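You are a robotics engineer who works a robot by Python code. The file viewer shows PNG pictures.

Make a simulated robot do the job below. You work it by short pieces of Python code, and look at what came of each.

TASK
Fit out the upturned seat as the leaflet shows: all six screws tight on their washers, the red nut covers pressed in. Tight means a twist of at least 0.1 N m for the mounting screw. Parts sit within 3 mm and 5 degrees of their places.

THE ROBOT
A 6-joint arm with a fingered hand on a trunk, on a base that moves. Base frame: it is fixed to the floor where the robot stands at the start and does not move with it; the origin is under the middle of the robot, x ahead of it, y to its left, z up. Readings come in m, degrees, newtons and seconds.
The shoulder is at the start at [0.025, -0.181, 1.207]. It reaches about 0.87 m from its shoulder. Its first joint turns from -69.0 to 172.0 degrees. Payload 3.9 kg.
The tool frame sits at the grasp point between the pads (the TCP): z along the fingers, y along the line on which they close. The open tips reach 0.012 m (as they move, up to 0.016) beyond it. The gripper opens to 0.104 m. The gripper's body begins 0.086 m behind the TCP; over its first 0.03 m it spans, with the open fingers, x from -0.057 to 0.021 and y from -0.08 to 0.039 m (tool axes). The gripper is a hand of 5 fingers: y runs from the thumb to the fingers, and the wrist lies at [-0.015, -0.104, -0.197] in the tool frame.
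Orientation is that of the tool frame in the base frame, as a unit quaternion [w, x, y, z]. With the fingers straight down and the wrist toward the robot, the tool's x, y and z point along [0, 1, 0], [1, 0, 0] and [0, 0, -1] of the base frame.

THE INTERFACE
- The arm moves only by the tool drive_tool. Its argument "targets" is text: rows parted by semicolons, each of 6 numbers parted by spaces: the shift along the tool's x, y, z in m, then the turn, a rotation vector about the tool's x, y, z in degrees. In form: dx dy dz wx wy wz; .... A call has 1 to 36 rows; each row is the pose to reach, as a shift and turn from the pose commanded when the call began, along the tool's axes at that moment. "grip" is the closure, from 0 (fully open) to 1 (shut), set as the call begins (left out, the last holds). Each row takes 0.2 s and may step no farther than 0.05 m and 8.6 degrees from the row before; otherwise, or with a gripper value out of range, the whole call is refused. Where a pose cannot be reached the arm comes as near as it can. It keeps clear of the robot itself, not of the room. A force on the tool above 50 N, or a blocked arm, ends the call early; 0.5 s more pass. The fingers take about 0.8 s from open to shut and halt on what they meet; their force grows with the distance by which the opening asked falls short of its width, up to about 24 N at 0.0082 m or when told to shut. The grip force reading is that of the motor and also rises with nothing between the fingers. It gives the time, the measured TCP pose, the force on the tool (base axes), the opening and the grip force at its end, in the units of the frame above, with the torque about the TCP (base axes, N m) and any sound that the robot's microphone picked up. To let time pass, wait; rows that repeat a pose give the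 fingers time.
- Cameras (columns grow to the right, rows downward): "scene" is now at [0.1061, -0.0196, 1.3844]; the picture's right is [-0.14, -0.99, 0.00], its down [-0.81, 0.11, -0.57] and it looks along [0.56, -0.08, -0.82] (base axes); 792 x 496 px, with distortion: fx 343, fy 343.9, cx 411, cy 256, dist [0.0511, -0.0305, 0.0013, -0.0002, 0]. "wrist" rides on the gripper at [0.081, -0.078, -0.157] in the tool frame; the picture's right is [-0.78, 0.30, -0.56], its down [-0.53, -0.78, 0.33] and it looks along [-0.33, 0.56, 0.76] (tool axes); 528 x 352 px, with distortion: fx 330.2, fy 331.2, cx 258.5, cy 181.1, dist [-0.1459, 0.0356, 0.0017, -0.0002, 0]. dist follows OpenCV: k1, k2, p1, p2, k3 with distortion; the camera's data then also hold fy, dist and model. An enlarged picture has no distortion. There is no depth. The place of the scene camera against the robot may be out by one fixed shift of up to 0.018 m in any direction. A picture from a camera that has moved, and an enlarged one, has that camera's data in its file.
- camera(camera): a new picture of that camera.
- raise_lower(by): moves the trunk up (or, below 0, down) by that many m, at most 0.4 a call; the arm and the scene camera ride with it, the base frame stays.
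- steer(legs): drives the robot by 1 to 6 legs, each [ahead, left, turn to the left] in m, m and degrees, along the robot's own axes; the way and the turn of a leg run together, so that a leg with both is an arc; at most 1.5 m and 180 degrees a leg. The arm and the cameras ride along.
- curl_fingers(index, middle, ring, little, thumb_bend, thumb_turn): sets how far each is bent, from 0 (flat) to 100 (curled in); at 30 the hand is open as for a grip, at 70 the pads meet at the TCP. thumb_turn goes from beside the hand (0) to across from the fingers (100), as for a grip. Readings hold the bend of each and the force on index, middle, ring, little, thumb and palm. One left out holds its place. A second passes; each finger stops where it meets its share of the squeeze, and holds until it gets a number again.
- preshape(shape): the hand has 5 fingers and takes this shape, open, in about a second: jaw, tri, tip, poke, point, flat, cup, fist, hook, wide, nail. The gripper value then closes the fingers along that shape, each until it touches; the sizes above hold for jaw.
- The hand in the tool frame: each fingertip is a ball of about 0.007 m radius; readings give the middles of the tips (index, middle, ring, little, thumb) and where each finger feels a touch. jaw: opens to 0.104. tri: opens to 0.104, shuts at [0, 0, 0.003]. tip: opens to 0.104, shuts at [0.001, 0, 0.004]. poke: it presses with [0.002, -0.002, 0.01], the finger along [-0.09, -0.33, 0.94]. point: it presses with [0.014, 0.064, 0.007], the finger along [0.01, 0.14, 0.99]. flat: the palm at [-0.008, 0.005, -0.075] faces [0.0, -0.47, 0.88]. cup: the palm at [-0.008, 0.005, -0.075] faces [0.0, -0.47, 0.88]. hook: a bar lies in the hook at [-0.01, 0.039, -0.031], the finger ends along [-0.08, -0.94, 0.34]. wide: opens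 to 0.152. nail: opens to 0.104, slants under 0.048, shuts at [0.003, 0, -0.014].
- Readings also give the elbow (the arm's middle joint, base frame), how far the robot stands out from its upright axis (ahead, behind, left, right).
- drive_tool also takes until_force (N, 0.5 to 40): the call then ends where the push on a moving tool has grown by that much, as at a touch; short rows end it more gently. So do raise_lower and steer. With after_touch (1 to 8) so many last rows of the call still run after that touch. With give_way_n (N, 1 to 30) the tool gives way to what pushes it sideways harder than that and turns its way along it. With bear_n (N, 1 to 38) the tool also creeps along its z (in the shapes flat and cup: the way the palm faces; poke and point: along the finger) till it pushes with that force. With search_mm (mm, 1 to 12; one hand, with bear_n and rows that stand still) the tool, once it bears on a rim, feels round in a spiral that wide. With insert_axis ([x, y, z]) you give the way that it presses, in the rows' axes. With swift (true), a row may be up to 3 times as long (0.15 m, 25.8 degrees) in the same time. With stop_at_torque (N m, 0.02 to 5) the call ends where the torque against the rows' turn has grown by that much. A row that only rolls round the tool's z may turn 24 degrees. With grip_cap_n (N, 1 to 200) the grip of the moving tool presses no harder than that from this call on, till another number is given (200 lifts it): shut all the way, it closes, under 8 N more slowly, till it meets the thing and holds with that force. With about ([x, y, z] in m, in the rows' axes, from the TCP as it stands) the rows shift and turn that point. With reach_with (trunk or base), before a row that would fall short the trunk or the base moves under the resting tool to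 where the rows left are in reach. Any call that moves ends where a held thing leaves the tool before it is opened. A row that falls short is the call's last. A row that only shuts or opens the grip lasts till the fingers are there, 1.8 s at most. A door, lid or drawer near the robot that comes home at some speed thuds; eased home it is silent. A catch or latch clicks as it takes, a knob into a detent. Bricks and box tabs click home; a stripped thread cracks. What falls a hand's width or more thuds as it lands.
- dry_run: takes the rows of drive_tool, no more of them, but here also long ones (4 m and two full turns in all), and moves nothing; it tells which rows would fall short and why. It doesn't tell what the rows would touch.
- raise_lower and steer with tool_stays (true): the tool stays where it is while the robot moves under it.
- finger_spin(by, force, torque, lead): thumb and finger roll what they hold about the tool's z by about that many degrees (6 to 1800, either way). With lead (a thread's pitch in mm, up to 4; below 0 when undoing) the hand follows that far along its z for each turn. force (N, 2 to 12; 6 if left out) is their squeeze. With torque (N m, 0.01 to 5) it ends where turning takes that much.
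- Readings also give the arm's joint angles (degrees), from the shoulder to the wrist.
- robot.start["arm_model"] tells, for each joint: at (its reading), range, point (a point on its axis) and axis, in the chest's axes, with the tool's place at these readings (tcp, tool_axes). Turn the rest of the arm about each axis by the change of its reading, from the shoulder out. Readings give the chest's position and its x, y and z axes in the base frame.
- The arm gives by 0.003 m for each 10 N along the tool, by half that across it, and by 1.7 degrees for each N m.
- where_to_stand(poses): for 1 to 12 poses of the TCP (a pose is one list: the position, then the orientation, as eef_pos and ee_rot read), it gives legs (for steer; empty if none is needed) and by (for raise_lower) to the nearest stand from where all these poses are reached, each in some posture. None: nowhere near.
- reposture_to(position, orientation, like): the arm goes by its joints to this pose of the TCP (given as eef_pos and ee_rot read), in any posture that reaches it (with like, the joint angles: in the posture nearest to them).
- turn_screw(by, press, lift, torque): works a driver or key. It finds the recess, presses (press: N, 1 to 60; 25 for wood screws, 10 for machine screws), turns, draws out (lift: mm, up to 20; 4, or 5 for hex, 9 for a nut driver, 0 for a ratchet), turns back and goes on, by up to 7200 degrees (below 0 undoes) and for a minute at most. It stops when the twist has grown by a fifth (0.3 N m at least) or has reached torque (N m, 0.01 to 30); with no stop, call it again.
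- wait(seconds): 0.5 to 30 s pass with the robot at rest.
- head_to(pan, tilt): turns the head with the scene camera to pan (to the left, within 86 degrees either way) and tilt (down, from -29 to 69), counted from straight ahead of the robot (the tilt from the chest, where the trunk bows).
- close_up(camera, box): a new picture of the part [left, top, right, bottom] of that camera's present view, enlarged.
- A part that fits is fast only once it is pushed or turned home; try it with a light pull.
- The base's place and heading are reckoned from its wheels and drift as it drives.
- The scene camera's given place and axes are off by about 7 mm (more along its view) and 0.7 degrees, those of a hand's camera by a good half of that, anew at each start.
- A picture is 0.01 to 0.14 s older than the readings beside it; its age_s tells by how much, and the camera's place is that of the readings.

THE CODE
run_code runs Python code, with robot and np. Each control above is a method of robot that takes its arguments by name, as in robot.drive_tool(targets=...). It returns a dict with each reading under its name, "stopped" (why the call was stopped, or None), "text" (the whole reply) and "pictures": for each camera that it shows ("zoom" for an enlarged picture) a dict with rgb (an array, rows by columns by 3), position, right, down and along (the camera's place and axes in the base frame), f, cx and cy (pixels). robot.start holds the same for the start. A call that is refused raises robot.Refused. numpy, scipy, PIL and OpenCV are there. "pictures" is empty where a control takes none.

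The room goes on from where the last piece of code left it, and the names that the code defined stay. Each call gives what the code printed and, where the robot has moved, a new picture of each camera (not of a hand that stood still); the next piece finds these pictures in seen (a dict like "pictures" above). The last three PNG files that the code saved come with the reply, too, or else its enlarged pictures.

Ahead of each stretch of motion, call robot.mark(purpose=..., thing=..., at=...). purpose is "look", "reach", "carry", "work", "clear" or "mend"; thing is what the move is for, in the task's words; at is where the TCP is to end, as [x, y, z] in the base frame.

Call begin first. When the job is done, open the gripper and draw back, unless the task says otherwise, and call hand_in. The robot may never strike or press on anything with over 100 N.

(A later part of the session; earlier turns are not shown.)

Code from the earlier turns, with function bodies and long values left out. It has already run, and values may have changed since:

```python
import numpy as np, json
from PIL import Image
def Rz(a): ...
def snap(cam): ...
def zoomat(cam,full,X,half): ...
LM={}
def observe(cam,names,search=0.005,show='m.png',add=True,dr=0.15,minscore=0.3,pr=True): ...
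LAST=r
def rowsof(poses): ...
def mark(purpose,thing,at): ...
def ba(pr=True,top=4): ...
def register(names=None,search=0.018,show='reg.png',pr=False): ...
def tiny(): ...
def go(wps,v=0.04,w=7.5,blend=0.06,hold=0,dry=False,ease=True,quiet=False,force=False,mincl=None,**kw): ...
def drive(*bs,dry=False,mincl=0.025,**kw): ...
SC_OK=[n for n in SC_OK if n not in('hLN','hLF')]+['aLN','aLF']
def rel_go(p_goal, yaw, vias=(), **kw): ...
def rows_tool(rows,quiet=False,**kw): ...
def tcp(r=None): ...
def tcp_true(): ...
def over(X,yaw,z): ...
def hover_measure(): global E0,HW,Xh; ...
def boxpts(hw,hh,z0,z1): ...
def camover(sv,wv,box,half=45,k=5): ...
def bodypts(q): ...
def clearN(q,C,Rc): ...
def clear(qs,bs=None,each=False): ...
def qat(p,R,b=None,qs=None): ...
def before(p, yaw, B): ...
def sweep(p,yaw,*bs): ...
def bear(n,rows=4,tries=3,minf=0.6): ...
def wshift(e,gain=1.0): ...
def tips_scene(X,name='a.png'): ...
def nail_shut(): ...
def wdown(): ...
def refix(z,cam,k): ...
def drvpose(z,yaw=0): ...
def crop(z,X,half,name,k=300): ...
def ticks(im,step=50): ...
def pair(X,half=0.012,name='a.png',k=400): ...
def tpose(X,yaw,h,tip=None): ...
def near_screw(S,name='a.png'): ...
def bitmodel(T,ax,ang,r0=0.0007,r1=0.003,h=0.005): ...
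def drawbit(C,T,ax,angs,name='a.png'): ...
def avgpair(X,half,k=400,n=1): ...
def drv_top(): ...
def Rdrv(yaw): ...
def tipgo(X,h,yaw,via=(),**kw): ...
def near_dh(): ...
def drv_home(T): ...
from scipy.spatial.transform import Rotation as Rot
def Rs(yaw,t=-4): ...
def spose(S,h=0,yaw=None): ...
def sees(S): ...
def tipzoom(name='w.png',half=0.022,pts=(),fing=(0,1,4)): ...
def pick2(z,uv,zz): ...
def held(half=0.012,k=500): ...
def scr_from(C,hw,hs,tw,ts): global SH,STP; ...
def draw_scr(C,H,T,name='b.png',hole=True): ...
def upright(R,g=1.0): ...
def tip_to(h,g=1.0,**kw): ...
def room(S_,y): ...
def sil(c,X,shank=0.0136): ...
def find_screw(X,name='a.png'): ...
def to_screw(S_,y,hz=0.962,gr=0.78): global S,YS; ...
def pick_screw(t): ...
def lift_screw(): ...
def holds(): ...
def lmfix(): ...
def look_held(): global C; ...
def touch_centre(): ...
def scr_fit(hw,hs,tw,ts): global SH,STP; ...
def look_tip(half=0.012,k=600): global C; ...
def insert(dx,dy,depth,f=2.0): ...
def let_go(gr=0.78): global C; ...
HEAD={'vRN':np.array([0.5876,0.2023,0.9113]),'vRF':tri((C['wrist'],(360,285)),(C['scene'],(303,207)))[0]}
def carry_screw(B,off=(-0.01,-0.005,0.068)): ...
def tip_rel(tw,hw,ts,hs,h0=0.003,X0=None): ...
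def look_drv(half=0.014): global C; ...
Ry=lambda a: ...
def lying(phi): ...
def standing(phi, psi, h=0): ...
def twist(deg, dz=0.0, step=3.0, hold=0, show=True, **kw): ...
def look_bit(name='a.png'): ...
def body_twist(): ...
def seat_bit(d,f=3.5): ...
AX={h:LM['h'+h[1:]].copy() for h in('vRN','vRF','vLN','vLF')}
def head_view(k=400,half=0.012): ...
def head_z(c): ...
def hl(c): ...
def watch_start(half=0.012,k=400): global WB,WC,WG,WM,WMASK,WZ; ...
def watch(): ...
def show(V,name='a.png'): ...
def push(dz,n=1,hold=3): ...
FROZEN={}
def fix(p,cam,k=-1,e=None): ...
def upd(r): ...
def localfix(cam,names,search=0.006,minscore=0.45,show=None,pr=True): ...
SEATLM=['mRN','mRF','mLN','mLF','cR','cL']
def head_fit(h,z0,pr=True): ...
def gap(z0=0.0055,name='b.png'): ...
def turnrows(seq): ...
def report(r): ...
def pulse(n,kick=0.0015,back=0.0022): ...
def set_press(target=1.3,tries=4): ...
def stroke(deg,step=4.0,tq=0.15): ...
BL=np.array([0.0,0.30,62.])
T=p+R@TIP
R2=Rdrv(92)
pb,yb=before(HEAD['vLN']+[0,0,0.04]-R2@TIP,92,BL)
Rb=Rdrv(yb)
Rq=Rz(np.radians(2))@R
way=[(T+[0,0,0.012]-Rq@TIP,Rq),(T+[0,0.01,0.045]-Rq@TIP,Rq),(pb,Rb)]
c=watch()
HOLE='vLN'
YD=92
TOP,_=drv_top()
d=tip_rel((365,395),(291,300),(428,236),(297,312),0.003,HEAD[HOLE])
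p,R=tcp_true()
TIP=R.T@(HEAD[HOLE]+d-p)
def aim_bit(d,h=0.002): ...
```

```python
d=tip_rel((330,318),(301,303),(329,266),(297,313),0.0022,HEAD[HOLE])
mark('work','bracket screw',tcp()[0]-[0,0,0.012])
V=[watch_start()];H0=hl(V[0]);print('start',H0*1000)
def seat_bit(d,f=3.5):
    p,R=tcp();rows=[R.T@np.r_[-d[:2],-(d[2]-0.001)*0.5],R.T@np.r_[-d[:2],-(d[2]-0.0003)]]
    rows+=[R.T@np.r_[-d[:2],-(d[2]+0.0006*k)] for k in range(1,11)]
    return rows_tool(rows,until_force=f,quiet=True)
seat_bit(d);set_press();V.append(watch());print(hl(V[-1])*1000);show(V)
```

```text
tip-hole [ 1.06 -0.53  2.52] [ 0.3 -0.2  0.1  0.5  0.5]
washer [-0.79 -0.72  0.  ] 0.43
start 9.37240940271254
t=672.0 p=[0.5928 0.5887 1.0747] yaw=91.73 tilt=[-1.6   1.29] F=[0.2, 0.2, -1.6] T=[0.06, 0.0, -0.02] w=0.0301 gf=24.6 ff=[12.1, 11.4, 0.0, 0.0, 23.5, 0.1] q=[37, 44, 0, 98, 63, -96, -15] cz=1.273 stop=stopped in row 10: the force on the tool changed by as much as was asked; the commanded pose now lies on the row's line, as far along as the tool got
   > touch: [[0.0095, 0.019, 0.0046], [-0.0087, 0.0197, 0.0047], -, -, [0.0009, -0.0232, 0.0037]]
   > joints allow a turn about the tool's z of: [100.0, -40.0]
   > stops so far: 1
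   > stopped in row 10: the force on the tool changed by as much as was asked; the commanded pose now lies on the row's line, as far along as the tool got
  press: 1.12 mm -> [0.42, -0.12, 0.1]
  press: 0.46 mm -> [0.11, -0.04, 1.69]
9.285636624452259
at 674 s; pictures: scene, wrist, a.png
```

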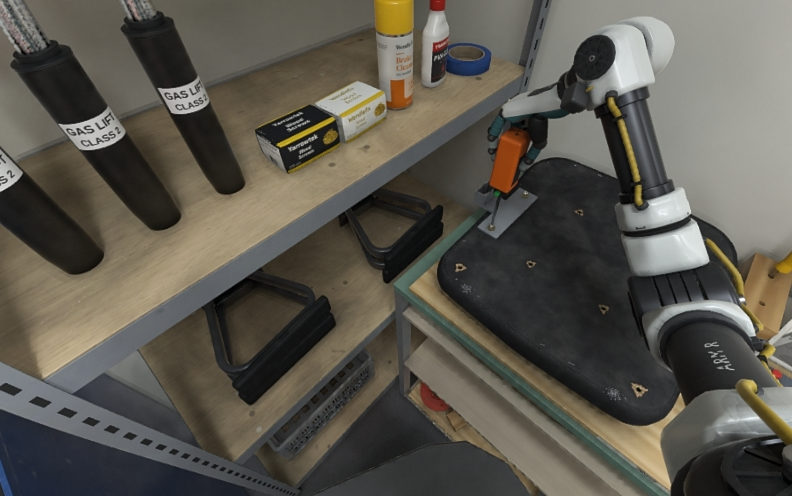

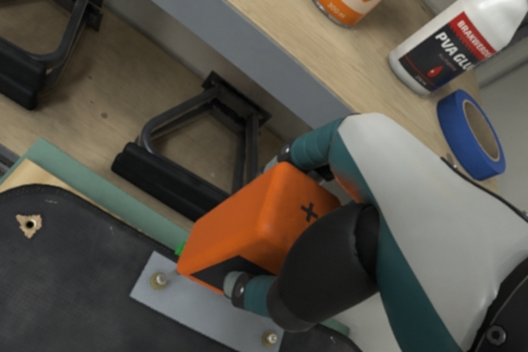

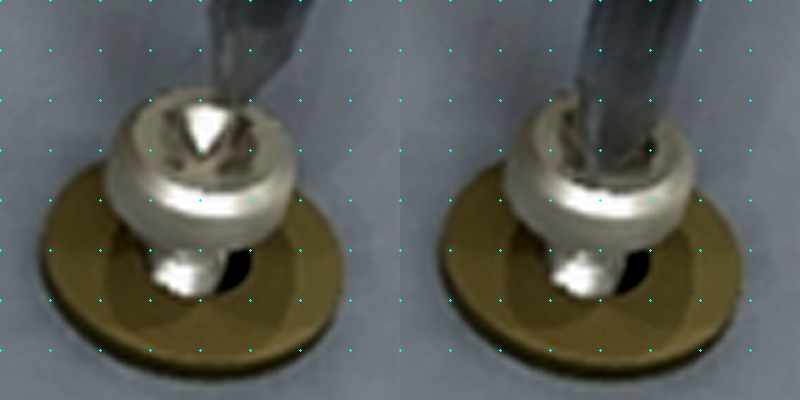

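```python
def run_down(D,kick=0.0013):
    n=int(round((D-kick)/0.00011));seq=[(0.05,kick*0.6),(0.1,kick)]+[(0.1+0.05*k,kick+(D-kick)*k/n) for k in range(1,n+1)]
    seq+=[(seq[-1][0]+0.05*k,D) for k in range(1,min(36-len(seq),9)+1)]
    c=report(rows_tool(turnrows(seq),quiet=True,stop_at_torque=0.1));print('left %.2f'%((hl(c)-H0+0.0049)*1000));return c
V=[V[-1],run_down(0.0042)]
r=upd(robot.wait(seconds=0.5));V.append(report(r));print('left %.2f'%((hl(V[-1])-H0+0.0049)*1000));show(V)
```

```text
t 681.3 yaw 90.3 z 1.0715 mean None F [0.0, -1.0, 1.9] T [-0.07, 0.02, 0.01] head 6.89 
left 2.42
t 682.4 yaw 90.3 z 1.0714 mean [0.18, -0.11, 2.41] F [0.3, 0.3, 1.7] T [-0.06, -0.04, -0.01] head 6.69 
left 2.22
at 682 s; pictures: scene, wrist, a.png
```

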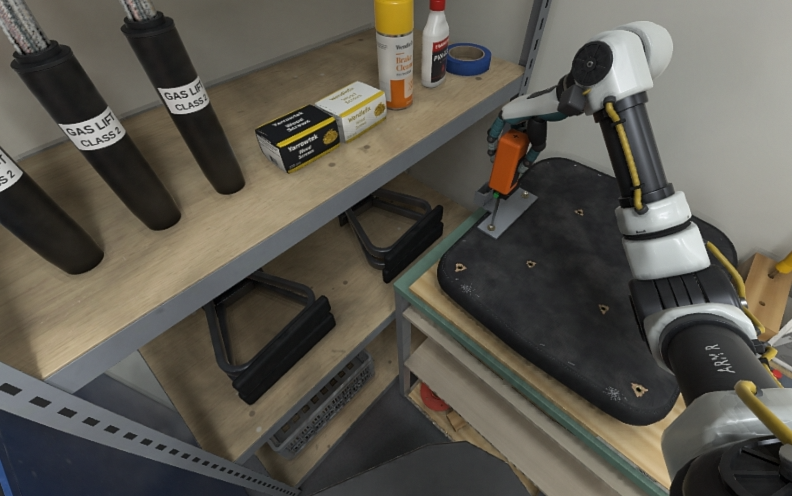

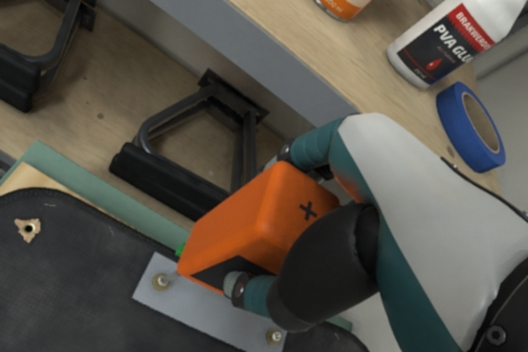

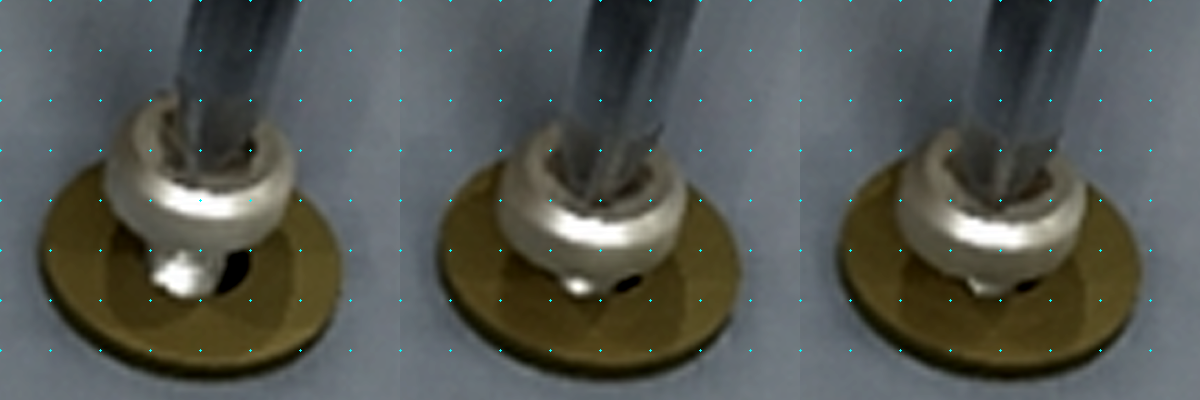

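```python
def feed(dz,n,hold):
    p,R=tcp();rows=[R.T@np.array([0,0,-dz*k/n]) for k in range(1,n+1)];return rows_tool(rows+[rows[-1]]*hold,quiet=True)
def finish(target=2.8,maxn=12,good=0.17,see=True):
    global V
    for i in range(maxn):
        f=LAST.get('mean force',LAST['force'])[2];T=LAST['wrist_torque'][2];left=(hl(V[-1])-H0+0.0049) if see else 0
        if T>good+0.03: break
        dz=float(np.clip((target-f)/2200+np.clip(left-0.0004,0,0.0005),-0.0005,0.0011))
        r=feed(dz,3,3)
        if see: V.append(watch())
        print('t %.1f dz %.2f mean %s T %s left %.2f'%(r['clock'],dz*1000,r.get('mean force'),r['wrist_torque'],(hl(V[-1])-H0+0.0049)*1000))
        if r['wrist_torque'][2]>=good or r['mean force'][2]>4.2: break
V=[V[-1]];finish();show(V[-4:]);print(body_twist());tiny()
```

```text
t 685.0 dz 0.68 mean [0.35, -0.24, 3.65] T [-0.06, -0.05, -0.02] left 1.61
t 686.8 dz 0.11 mean [0.18, -0.5, 2.77] T [-0.05, -0.03, -0.02] left 1.16
t 688.5 dz 0.51 mean [0.32, -0.37, 2.46] T [-0.07, -0.04, -0.01] left 0.73
t 690.2 dz 0.49 mean [0.17, -0.25, 1.96] T [-0.06, -0.05, 0.01] left 0.25
t 692.3 dz 0.38 mean [-0.09, 0.11, 2.36] T [-0.01, -0.06, 0.14] left -0.14
t 694.1 dz 0.20 mean [0.39, 0.25, 4.0] T [0.0, -0.03, 0.15] left -0.18
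t 695.4 dz -0.50 mean [-0.13, -0.5, 2.6] T [-0.06, 0.01, 0.2] left -0.16
(np.float64(-0.0), array([6.5, 0.1]))
at 695 s; pictures: scene, wrist, a.png, m.png
```

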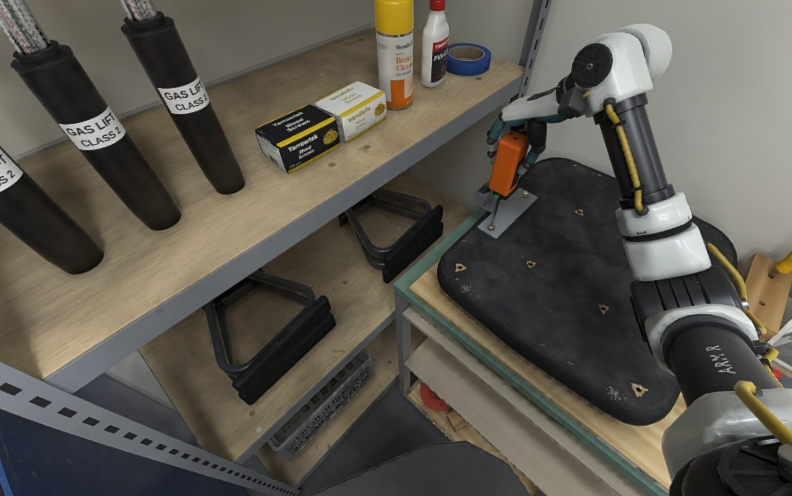

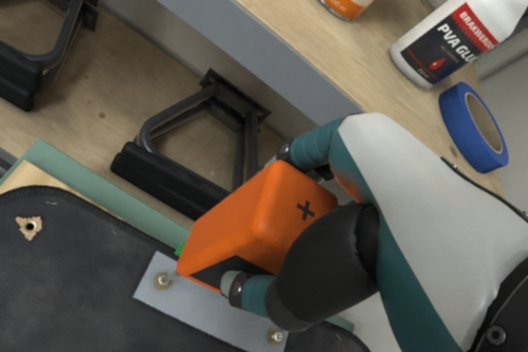

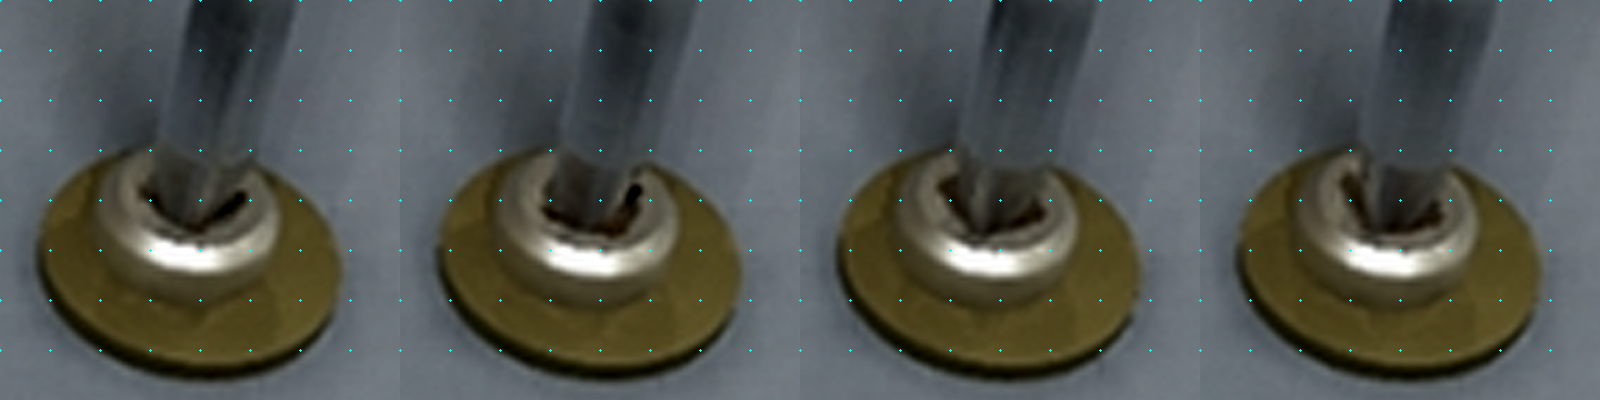

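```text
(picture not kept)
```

```python
HOLE='vLF';YD=55;HEAD['vLF']=np.r_[AX['vLF'][:2]-[0.0002,0.0001],0.9102]
mark('carry','electric driver',HEAD[HOLE]+[0,0,0.171])
p,R=tcp_true();T=p+R@TIP;R2=Rdrv(YD);Rq=Rz(np.radians(2))@R
way=[(T+[0,0,0.012]-Rq@TIP,Rq),(T+[0.01,0,0.026]-Rq@TIP,Rq),(HEAD[HOLE]+[-0.01,0,0.02]-R2@TIP,R2),(HEAD[HOLE]+[0,0,0.006]-R2@TIP,R2)]
rel_go(way[-1][0],R2,vias=way[:-1],blend=0.008,mincl=0.0)
TOP,_=drv_top();print(TOP);look_drv()
p,R=tcp_true();z=zoomat('wrist',snap('wrist'),p+R@np.array([0,0,-0.01]),0.045);Image.fromarray(z['rgb']).resize((1056,704)).save('w.png')
```

```text
t=697.5 p=[0.7335 0.5812 1.0802] yaw=54.48 tilt=[-0.63  2.41] F=[-0.8, -0.7, -2.6] T=[0.0, -0.05, -0.02] w=0.0299 gf=24.1 ff=[12.5, 11.6, 0.1, 0.0, 24.0, 0.1] q=[50, 39, 0, 74, 34, -87, -3] cz=1.272 stop=None
   > touch: [[0.0089, 0.0191, 0.004], [-0.0089, 0.0195, 0.0056], -, -, [0.0007, -0.0226, 0.0035]]
   > joints allow a turn about the tool's z of: [100.0, -40.0]
   > stops so far: 1
[ 0.0052 -0.0002 -0.0509]
localfix: nothing seen
localfix: nothing seen
expected tip - head [-1.75  0.54  3.77]
at 698 s; pictures: scene, wrist, a.png, w.png
```

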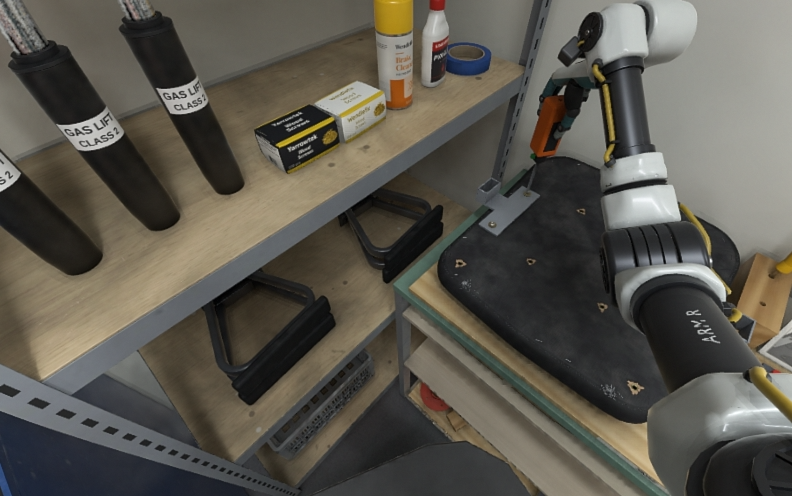

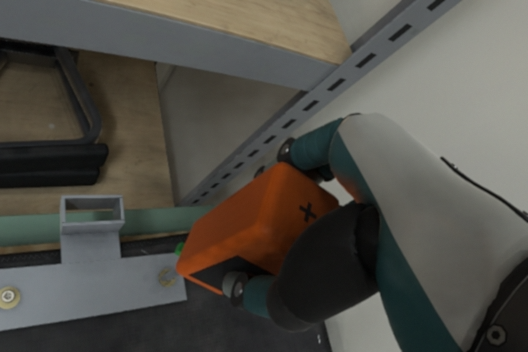

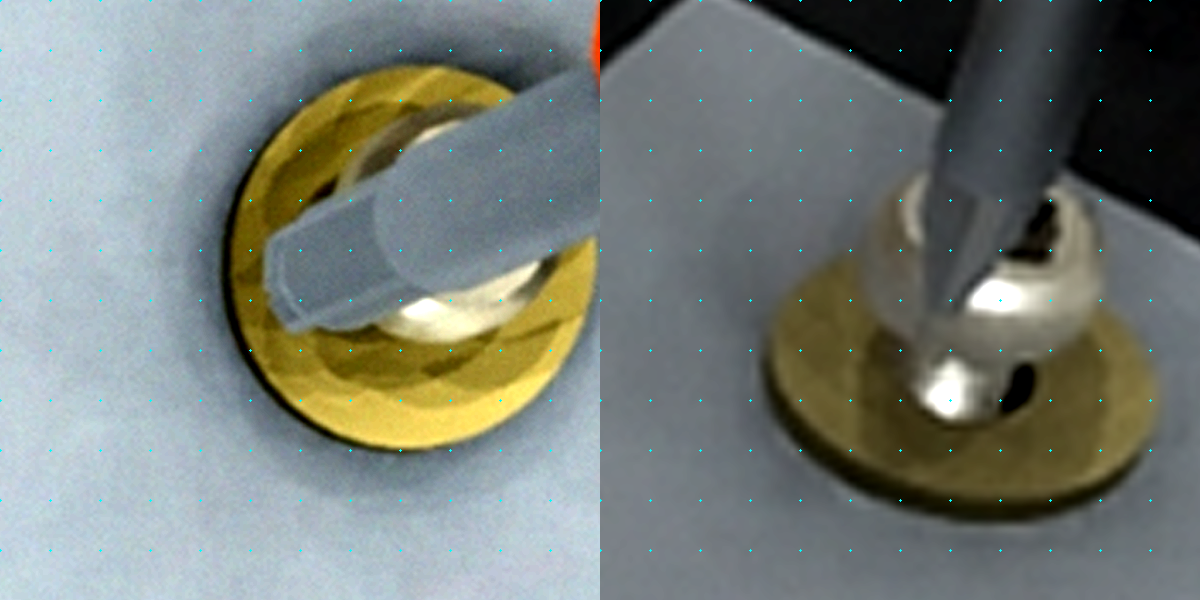

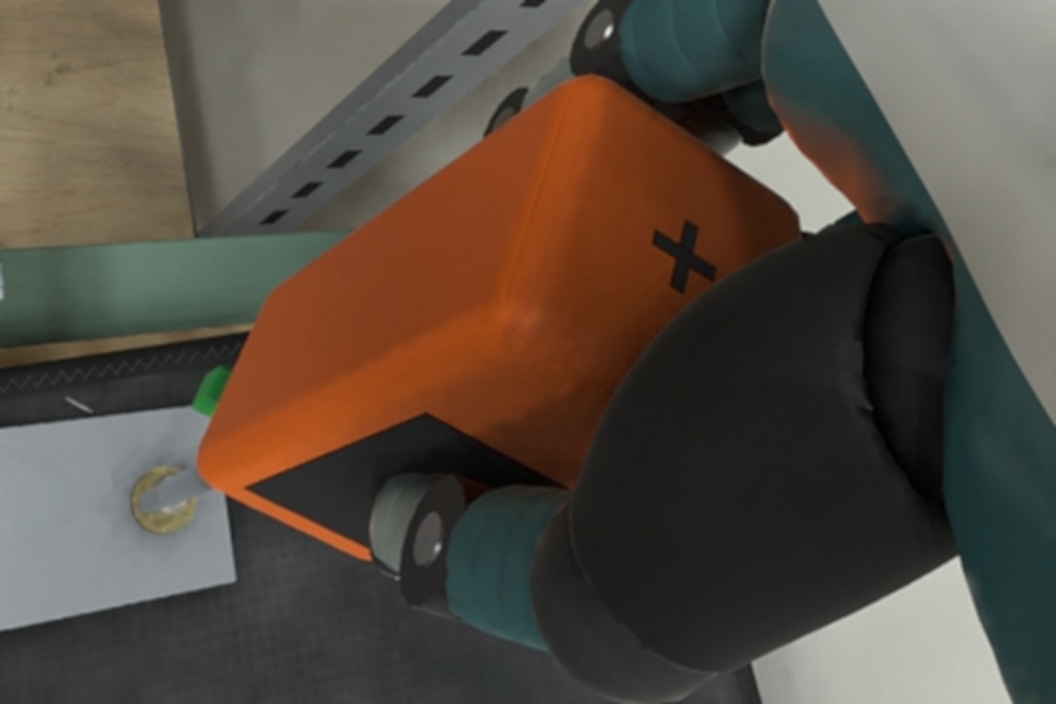

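```python
import inspect
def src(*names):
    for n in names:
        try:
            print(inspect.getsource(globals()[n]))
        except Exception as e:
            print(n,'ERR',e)
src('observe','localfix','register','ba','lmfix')
print(SEATLM, SC_OK)
print({k:np.round(v,4).tolist() for k,v in LM.items()})
```

```text
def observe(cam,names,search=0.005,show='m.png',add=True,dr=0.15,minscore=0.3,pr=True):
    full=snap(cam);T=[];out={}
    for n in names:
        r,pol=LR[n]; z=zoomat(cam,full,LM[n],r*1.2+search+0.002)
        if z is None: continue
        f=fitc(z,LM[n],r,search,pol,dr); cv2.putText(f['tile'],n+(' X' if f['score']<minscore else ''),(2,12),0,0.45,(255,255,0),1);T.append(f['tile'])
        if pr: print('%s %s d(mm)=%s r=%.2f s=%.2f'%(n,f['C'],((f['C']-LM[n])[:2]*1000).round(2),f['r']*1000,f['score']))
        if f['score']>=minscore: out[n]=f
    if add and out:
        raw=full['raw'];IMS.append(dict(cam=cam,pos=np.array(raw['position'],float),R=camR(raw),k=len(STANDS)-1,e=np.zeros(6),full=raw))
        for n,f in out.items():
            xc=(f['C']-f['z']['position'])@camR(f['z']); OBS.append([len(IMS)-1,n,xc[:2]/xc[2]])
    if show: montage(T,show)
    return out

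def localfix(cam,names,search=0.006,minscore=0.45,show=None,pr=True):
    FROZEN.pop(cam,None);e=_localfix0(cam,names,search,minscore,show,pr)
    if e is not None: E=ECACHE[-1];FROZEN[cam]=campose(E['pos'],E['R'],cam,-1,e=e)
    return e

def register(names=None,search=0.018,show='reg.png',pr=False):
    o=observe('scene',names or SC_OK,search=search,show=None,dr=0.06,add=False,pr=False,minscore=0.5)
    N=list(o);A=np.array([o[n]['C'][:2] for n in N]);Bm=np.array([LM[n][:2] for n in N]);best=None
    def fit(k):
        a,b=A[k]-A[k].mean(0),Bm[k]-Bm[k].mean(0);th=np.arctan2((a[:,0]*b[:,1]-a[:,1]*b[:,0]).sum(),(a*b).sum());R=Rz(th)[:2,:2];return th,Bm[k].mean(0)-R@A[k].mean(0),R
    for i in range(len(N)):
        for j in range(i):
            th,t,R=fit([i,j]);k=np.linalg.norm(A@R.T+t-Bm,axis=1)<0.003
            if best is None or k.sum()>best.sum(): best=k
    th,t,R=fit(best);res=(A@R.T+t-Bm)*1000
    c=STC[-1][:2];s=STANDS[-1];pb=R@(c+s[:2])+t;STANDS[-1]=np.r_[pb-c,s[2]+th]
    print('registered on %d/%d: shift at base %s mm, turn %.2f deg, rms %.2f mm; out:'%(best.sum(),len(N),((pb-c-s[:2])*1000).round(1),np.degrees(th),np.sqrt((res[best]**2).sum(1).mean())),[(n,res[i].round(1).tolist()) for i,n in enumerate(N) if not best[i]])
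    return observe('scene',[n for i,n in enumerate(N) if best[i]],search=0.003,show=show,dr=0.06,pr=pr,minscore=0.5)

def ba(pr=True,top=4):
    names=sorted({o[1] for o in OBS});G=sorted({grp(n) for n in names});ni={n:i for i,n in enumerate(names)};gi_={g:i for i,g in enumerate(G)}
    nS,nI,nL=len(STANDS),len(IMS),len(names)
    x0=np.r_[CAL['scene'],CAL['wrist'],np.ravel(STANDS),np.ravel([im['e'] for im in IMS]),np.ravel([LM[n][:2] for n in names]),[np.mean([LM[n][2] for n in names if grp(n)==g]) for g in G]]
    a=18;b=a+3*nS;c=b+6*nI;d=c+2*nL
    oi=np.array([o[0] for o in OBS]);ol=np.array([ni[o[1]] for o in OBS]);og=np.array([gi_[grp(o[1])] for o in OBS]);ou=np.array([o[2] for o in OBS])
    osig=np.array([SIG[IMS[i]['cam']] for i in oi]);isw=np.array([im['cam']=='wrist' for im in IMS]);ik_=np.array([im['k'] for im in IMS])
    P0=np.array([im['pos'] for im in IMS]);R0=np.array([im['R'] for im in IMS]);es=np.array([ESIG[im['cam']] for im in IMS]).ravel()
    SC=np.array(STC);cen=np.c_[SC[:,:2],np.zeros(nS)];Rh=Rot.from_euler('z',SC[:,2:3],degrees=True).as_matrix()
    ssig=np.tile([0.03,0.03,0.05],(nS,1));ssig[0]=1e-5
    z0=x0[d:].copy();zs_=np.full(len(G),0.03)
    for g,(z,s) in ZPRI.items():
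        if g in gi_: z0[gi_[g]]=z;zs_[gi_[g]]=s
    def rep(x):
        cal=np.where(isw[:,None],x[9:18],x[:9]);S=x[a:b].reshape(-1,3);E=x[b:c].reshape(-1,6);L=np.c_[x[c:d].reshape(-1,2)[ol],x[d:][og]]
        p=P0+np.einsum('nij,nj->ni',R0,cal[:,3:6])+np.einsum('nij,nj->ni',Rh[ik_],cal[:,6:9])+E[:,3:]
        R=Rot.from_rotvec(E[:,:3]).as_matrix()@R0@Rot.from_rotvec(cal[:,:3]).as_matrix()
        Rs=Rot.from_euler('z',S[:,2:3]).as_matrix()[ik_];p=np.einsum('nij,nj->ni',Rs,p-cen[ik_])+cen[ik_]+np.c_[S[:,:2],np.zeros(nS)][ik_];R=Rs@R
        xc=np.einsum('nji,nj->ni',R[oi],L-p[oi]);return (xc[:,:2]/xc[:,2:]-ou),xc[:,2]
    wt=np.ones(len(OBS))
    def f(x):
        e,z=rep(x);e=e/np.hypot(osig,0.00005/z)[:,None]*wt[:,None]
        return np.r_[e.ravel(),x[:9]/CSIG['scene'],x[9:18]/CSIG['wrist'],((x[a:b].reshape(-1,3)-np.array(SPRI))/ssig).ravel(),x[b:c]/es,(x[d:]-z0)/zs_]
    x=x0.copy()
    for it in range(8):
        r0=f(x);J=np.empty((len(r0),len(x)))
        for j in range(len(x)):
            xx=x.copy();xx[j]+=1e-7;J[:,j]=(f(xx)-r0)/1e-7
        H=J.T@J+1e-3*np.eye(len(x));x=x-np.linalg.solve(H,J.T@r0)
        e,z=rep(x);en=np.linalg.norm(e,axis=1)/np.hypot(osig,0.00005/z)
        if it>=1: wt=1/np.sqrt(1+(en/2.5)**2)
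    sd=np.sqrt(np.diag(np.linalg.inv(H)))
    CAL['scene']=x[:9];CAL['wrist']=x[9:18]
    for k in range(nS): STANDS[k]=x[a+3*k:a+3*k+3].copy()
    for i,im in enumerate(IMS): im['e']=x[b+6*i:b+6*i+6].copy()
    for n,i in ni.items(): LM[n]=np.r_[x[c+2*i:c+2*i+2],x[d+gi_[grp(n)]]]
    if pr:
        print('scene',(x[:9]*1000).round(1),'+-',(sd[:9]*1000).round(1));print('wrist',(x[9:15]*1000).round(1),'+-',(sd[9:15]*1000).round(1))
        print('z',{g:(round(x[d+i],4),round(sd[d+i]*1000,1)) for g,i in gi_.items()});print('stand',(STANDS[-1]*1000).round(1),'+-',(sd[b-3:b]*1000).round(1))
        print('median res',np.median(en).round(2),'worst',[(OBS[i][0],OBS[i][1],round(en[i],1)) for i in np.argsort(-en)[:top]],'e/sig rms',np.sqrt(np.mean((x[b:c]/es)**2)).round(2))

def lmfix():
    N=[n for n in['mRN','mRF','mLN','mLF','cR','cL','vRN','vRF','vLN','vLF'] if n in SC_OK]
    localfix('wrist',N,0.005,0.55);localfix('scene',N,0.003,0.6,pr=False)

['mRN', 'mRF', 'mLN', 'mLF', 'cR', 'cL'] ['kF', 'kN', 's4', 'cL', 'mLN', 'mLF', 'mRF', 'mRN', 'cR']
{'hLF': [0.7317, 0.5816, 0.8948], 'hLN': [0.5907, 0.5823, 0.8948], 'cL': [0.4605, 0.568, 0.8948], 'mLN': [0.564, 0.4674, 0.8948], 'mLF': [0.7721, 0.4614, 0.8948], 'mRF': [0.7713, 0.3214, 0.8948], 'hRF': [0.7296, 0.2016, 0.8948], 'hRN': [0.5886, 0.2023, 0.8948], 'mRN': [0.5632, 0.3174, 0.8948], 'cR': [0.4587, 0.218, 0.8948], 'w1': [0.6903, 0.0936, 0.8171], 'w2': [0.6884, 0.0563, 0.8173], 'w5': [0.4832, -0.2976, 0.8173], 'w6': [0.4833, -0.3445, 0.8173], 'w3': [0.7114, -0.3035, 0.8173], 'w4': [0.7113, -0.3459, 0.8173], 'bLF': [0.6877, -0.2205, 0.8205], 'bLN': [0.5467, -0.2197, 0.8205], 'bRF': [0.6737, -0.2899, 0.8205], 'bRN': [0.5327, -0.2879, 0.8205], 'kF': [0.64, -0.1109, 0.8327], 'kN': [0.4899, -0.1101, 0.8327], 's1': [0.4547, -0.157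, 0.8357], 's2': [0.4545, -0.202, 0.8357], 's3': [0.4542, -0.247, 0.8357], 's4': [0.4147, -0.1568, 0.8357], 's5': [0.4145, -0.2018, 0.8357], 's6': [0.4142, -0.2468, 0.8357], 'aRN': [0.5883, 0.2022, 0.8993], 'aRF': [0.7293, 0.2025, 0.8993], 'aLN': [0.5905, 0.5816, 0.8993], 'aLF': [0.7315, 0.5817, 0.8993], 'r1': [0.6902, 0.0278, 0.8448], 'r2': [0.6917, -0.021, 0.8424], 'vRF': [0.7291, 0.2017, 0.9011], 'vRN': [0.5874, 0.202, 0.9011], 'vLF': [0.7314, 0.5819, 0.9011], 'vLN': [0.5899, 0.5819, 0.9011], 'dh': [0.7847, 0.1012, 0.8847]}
at 698 s; pictures: none, as the robot has not moved
```

```python
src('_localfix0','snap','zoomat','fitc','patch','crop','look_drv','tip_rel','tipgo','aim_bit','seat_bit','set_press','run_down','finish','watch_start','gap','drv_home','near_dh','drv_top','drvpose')
FROZEN.clear()
o=observe('scene',SEATLM+['kF','kN','s4','dh','w1','w2','vRN','vRF','vLN'],search=0.012,add=False,dr=0.06)
```

```text
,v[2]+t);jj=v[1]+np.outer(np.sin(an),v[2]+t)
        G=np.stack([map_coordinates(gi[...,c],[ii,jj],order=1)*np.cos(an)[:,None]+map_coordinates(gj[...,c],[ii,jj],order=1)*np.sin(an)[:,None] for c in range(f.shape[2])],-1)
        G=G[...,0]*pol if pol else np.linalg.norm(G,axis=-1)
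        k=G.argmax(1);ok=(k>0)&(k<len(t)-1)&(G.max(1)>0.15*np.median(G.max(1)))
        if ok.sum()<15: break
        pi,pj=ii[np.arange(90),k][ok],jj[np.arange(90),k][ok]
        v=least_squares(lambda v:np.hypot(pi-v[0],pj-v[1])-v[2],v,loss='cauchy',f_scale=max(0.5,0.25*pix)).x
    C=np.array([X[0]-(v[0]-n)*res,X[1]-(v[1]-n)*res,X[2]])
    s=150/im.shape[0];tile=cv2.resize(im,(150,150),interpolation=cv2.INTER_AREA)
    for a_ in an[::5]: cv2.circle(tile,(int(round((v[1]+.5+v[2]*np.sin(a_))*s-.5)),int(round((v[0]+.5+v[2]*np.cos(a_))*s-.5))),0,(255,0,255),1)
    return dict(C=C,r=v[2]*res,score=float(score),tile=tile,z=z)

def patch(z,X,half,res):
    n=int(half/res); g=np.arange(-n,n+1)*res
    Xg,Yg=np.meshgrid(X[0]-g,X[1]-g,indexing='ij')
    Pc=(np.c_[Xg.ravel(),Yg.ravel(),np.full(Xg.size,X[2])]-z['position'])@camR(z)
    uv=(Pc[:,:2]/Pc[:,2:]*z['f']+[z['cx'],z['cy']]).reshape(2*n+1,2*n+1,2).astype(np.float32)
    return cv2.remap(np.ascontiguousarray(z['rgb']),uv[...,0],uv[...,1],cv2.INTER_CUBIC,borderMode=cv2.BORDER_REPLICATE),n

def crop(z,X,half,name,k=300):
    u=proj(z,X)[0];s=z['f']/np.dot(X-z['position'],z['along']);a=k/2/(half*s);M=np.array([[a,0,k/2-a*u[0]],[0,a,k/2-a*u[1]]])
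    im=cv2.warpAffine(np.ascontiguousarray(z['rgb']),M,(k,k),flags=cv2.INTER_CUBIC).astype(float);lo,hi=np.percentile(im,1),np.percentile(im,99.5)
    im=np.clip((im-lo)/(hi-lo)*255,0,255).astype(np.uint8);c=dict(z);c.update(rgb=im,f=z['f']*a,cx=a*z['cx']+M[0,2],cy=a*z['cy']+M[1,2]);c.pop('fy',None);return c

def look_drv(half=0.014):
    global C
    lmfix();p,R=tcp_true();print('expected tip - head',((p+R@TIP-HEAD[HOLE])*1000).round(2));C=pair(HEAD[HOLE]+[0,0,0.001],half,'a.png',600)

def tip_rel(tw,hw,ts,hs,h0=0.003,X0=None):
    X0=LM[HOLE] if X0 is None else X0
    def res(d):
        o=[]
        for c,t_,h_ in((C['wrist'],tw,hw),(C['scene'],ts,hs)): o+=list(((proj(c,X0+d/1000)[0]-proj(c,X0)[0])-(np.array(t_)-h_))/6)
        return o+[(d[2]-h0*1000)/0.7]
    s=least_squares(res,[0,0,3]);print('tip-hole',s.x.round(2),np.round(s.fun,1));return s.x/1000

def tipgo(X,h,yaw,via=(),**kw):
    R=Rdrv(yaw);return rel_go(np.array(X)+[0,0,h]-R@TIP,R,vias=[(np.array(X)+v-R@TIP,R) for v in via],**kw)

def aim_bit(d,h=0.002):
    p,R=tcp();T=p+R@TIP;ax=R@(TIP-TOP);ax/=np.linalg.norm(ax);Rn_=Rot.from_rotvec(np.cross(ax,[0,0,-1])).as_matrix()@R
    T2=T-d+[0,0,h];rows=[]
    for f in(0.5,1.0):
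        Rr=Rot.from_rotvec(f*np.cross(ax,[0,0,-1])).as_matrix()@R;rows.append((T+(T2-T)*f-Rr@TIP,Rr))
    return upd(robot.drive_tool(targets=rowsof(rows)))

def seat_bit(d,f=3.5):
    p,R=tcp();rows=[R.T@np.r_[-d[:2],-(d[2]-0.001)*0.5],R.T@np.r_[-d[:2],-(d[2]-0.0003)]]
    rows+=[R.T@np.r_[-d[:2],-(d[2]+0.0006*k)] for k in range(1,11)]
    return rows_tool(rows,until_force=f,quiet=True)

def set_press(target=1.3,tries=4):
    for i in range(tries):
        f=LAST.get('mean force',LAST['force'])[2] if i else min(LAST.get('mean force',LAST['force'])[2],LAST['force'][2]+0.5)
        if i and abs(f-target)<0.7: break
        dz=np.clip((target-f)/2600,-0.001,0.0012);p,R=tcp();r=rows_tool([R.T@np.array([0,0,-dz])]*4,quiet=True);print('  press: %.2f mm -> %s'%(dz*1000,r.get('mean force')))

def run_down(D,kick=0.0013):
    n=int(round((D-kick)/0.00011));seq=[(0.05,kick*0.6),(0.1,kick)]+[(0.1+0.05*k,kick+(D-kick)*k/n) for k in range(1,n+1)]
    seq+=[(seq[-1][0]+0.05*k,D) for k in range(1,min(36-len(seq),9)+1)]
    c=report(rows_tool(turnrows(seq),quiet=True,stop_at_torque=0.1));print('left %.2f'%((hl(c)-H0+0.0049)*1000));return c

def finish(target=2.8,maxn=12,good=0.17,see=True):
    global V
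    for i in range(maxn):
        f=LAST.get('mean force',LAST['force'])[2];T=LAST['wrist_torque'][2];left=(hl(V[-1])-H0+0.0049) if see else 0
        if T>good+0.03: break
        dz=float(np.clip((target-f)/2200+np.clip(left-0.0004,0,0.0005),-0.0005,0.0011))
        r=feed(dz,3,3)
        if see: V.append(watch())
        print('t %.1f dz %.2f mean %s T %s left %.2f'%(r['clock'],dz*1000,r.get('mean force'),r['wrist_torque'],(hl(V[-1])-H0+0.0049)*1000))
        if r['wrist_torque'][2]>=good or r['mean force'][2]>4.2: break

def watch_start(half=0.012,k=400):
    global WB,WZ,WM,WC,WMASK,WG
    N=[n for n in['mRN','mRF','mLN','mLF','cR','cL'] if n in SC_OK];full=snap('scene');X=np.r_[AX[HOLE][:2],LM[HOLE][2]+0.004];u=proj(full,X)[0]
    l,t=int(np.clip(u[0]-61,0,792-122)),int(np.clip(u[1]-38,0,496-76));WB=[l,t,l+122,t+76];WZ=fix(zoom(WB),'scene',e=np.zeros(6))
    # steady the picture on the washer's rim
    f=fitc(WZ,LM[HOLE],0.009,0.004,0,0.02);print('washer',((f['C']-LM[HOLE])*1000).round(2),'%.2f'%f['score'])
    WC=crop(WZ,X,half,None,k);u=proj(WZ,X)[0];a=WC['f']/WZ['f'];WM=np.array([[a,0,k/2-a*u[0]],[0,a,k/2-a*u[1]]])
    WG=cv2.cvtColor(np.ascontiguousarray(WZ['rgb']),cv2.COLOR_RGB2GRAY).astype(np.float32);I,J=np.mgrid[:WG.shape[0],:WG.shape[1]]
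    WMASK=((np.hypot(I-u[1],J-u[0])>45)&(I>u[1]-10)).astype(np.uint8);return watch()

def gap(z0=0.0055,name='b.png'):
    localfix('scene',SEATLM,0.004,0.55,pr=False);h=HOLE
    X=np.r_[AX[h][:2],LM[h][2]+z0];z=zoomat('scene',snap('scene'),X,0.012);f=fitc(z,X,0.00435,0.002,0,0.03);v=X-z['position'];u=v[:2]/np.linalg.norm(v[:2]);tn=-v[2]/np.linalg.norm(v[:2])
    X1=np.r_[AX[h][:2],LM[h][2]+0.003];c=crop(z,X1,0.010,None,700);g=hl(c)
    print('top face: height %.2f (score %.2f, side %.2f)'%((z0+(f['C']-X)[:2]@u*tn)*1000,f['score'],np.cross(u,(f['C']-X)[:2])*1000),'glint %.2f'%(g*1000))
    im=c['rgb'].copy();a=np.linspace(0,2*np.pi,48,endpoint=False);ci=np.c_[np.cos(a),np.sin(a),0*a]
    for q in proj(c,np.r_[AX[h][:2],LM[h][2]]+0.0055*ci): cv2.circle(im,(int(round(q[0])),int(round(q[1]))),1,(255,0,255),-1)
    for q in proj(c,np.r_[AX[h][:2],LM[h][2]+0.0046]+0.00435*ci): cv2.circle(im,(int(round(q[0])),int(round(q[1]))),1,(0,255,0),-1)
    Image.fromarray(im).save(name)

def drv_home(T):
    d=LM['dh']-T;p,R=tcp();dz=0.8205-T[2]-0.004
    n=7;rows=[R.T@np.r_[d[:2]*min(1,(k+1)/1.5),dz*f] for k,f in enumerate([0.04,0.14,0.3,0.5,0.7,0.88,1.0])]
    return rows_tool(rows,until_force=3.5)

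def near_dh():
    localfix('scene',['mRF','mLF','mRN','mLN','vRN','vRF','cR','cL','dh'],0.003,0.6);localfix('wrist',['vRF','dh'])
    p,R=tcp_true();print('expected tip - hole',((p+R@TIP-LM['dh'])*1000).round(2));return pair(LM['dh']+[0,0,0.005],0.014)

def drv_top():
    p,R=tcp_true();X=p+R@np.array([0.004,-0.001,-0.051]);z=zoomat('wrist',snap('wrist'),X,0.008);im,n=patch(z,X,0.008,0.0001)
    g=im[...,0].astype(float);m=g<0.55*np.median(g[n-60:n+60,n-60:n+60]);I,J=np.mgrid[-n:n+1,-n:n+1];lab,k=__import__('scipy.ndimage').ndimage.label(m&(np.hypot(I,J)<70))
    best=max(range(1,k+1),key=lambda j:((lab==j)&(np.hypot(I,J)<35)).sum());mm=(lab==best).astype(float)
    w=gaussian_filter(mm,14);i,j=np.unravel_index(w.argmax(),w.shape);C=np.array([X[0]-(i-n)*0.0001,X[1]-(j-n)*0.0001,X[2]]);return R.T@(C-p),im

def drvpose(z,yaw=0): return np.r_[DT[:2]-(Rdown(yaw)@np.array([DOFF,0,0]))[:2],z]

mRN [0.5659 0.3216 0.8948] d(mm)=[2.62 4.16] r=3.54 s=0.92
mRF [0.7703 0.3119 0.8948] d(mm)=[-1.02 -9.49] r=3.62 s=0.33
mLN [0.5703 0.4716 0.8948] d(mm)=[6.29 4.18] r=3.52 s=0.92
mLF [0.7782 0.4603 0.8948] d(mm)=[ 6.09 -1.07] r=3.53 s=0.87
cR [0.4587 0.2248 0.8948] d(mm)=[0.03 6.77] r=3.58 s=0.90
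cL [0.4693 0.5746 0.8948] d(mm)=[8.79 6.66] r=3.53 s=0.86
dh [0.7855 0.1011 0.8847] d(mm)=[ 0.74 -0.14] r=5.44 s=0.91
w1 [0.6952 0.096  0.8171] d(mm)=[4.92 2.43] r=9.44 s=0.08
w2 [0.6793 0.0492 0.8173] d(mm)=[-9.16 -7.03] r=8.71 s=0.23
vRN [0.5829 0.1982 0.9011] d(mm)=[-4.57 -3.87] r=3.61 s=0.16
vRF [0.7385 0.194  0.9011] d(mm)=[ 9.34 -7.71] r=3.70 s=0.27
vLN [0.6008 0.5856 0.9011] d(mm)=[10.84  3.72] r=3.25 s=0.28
at 698 s; pictures: m.png
```

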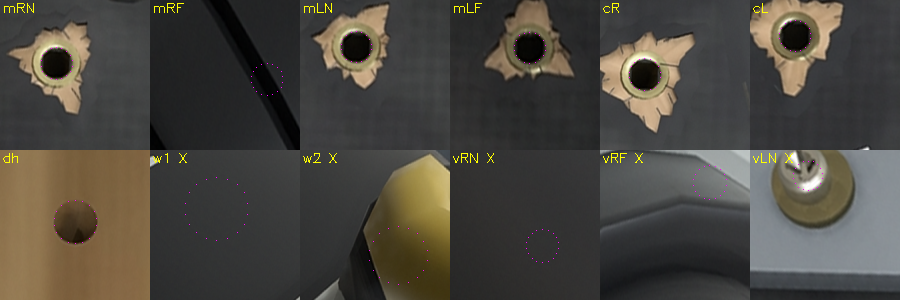

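```python
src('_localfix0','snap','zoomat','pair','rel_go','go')
s=snap('scene');w=snap('wrist')
Image.fromarray(s['raw']['rgb']).resize((1584,992),Image.LANCZOS).save('s.png');Image.fromarray(w['raw']['rgb']).resize((1056,704),Image.LANCZOS).save('w.png')
print(LAST['text'][:1500])
```

```text
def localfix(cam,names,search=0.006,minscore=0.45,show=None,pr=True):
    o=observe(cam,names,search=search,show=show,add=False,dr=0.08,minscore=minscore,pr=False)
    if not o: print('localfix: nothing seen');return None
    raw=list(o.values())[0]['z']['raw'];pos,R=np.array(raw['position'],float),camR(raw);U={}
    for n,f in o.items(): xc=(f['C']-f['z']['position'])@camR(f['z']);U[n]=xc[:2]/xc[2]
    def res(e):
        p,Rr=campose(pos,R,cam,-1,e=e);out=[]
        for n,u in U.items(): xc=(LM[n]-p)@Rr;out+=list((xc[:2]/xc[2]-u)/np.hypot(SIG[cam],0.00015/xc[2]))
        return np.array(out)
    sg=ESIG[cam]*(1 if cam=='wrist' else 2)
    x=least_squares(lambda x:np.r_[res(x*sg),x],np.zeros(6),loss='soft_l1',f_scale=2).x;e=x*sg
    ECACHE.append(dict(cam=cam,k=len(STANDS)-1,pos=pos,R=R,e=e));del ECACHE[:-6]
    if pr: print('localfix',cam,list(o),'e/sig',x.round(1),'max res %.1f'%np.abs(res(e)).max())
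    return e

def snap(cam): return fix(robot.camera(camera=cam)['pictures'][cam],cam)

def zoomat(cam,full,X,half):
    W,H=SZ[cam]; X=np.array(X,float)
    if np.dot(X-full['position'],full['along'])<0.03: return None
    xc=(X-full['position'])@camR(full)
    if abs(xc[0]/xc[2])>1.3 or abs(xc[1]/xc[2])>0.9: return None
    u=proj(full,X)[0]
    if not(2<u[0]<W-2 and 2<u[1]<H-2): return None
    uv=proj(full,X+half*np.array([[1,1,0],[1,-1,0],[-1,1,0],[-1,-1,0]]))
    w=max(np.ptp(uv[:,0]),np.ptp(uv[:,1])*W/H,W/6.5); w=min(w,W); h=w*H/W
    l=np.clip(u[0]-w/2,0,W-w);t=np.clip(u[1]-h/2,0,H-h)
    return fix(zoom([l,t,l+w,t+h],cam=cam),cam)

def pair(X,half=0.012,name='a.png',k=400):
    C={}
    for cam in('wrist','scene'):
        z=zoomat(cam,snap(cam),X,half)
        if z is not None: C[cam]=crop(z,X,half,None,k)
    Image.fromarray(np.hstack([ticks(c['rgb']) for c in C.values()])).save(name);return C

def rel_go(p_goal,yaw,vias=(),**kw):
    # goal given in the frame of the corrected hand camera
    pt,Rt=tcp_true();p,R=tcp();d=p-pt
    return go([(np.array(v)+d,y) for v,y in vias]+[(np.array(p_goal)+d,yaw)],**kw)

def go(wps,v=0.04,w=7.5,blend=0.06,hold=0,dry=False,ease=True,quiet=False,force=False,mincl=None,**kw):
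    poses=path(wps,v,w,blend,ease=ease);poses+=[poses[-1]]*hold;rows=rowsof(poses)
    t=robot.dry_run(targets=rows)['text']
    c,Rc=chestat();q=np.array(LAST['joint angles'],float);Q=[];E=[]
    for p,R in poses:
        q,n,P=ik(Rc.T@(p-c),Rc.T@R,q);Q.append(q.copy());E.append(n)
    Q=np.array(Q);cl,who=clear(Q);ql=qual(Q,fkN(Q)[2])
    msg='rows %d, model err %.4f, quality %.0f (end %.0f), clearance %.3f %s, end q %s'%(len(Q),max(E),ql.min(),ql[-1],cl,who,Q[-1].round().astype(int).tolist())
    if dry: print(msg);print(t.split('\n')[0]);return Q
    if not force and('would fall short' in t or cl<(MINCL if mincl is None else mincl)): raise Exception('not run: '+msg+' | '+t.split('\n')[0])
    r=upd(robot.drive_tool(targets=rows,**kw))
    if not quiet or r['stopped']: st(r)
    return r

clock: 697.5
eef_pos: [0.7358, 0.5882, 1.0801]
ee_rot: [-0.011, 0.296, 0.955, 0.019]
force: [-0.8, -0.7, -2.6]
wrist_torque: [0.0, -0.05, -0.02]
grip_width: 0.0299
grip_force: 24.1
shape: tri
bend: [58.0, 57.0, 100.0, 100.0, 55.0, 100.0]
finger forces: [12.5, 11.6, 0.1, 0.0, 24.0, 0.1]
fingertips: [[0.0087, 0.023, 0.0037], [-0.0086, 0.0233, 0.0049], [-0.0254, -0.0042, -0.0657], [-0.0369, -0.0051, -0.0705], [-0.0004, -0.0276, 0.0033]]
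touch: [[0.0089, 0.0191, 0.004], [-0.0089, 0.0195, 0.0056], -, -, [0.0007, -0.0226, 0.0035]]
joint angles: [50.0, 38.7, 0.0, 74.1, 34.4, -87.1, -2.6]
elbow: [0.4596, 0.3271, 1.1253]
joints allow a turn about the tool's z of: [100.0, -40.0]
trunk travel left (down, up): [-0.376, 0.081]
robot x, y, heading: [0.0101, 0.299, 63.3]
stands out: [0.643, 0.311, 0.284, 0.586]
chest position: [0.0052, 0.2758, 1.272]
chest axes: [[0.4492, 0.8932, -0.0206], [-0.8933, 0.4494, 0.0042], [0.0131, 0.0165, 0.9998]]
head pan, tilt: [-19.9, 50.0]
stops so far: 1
at 698 s; pictures: s.png, w.png
```

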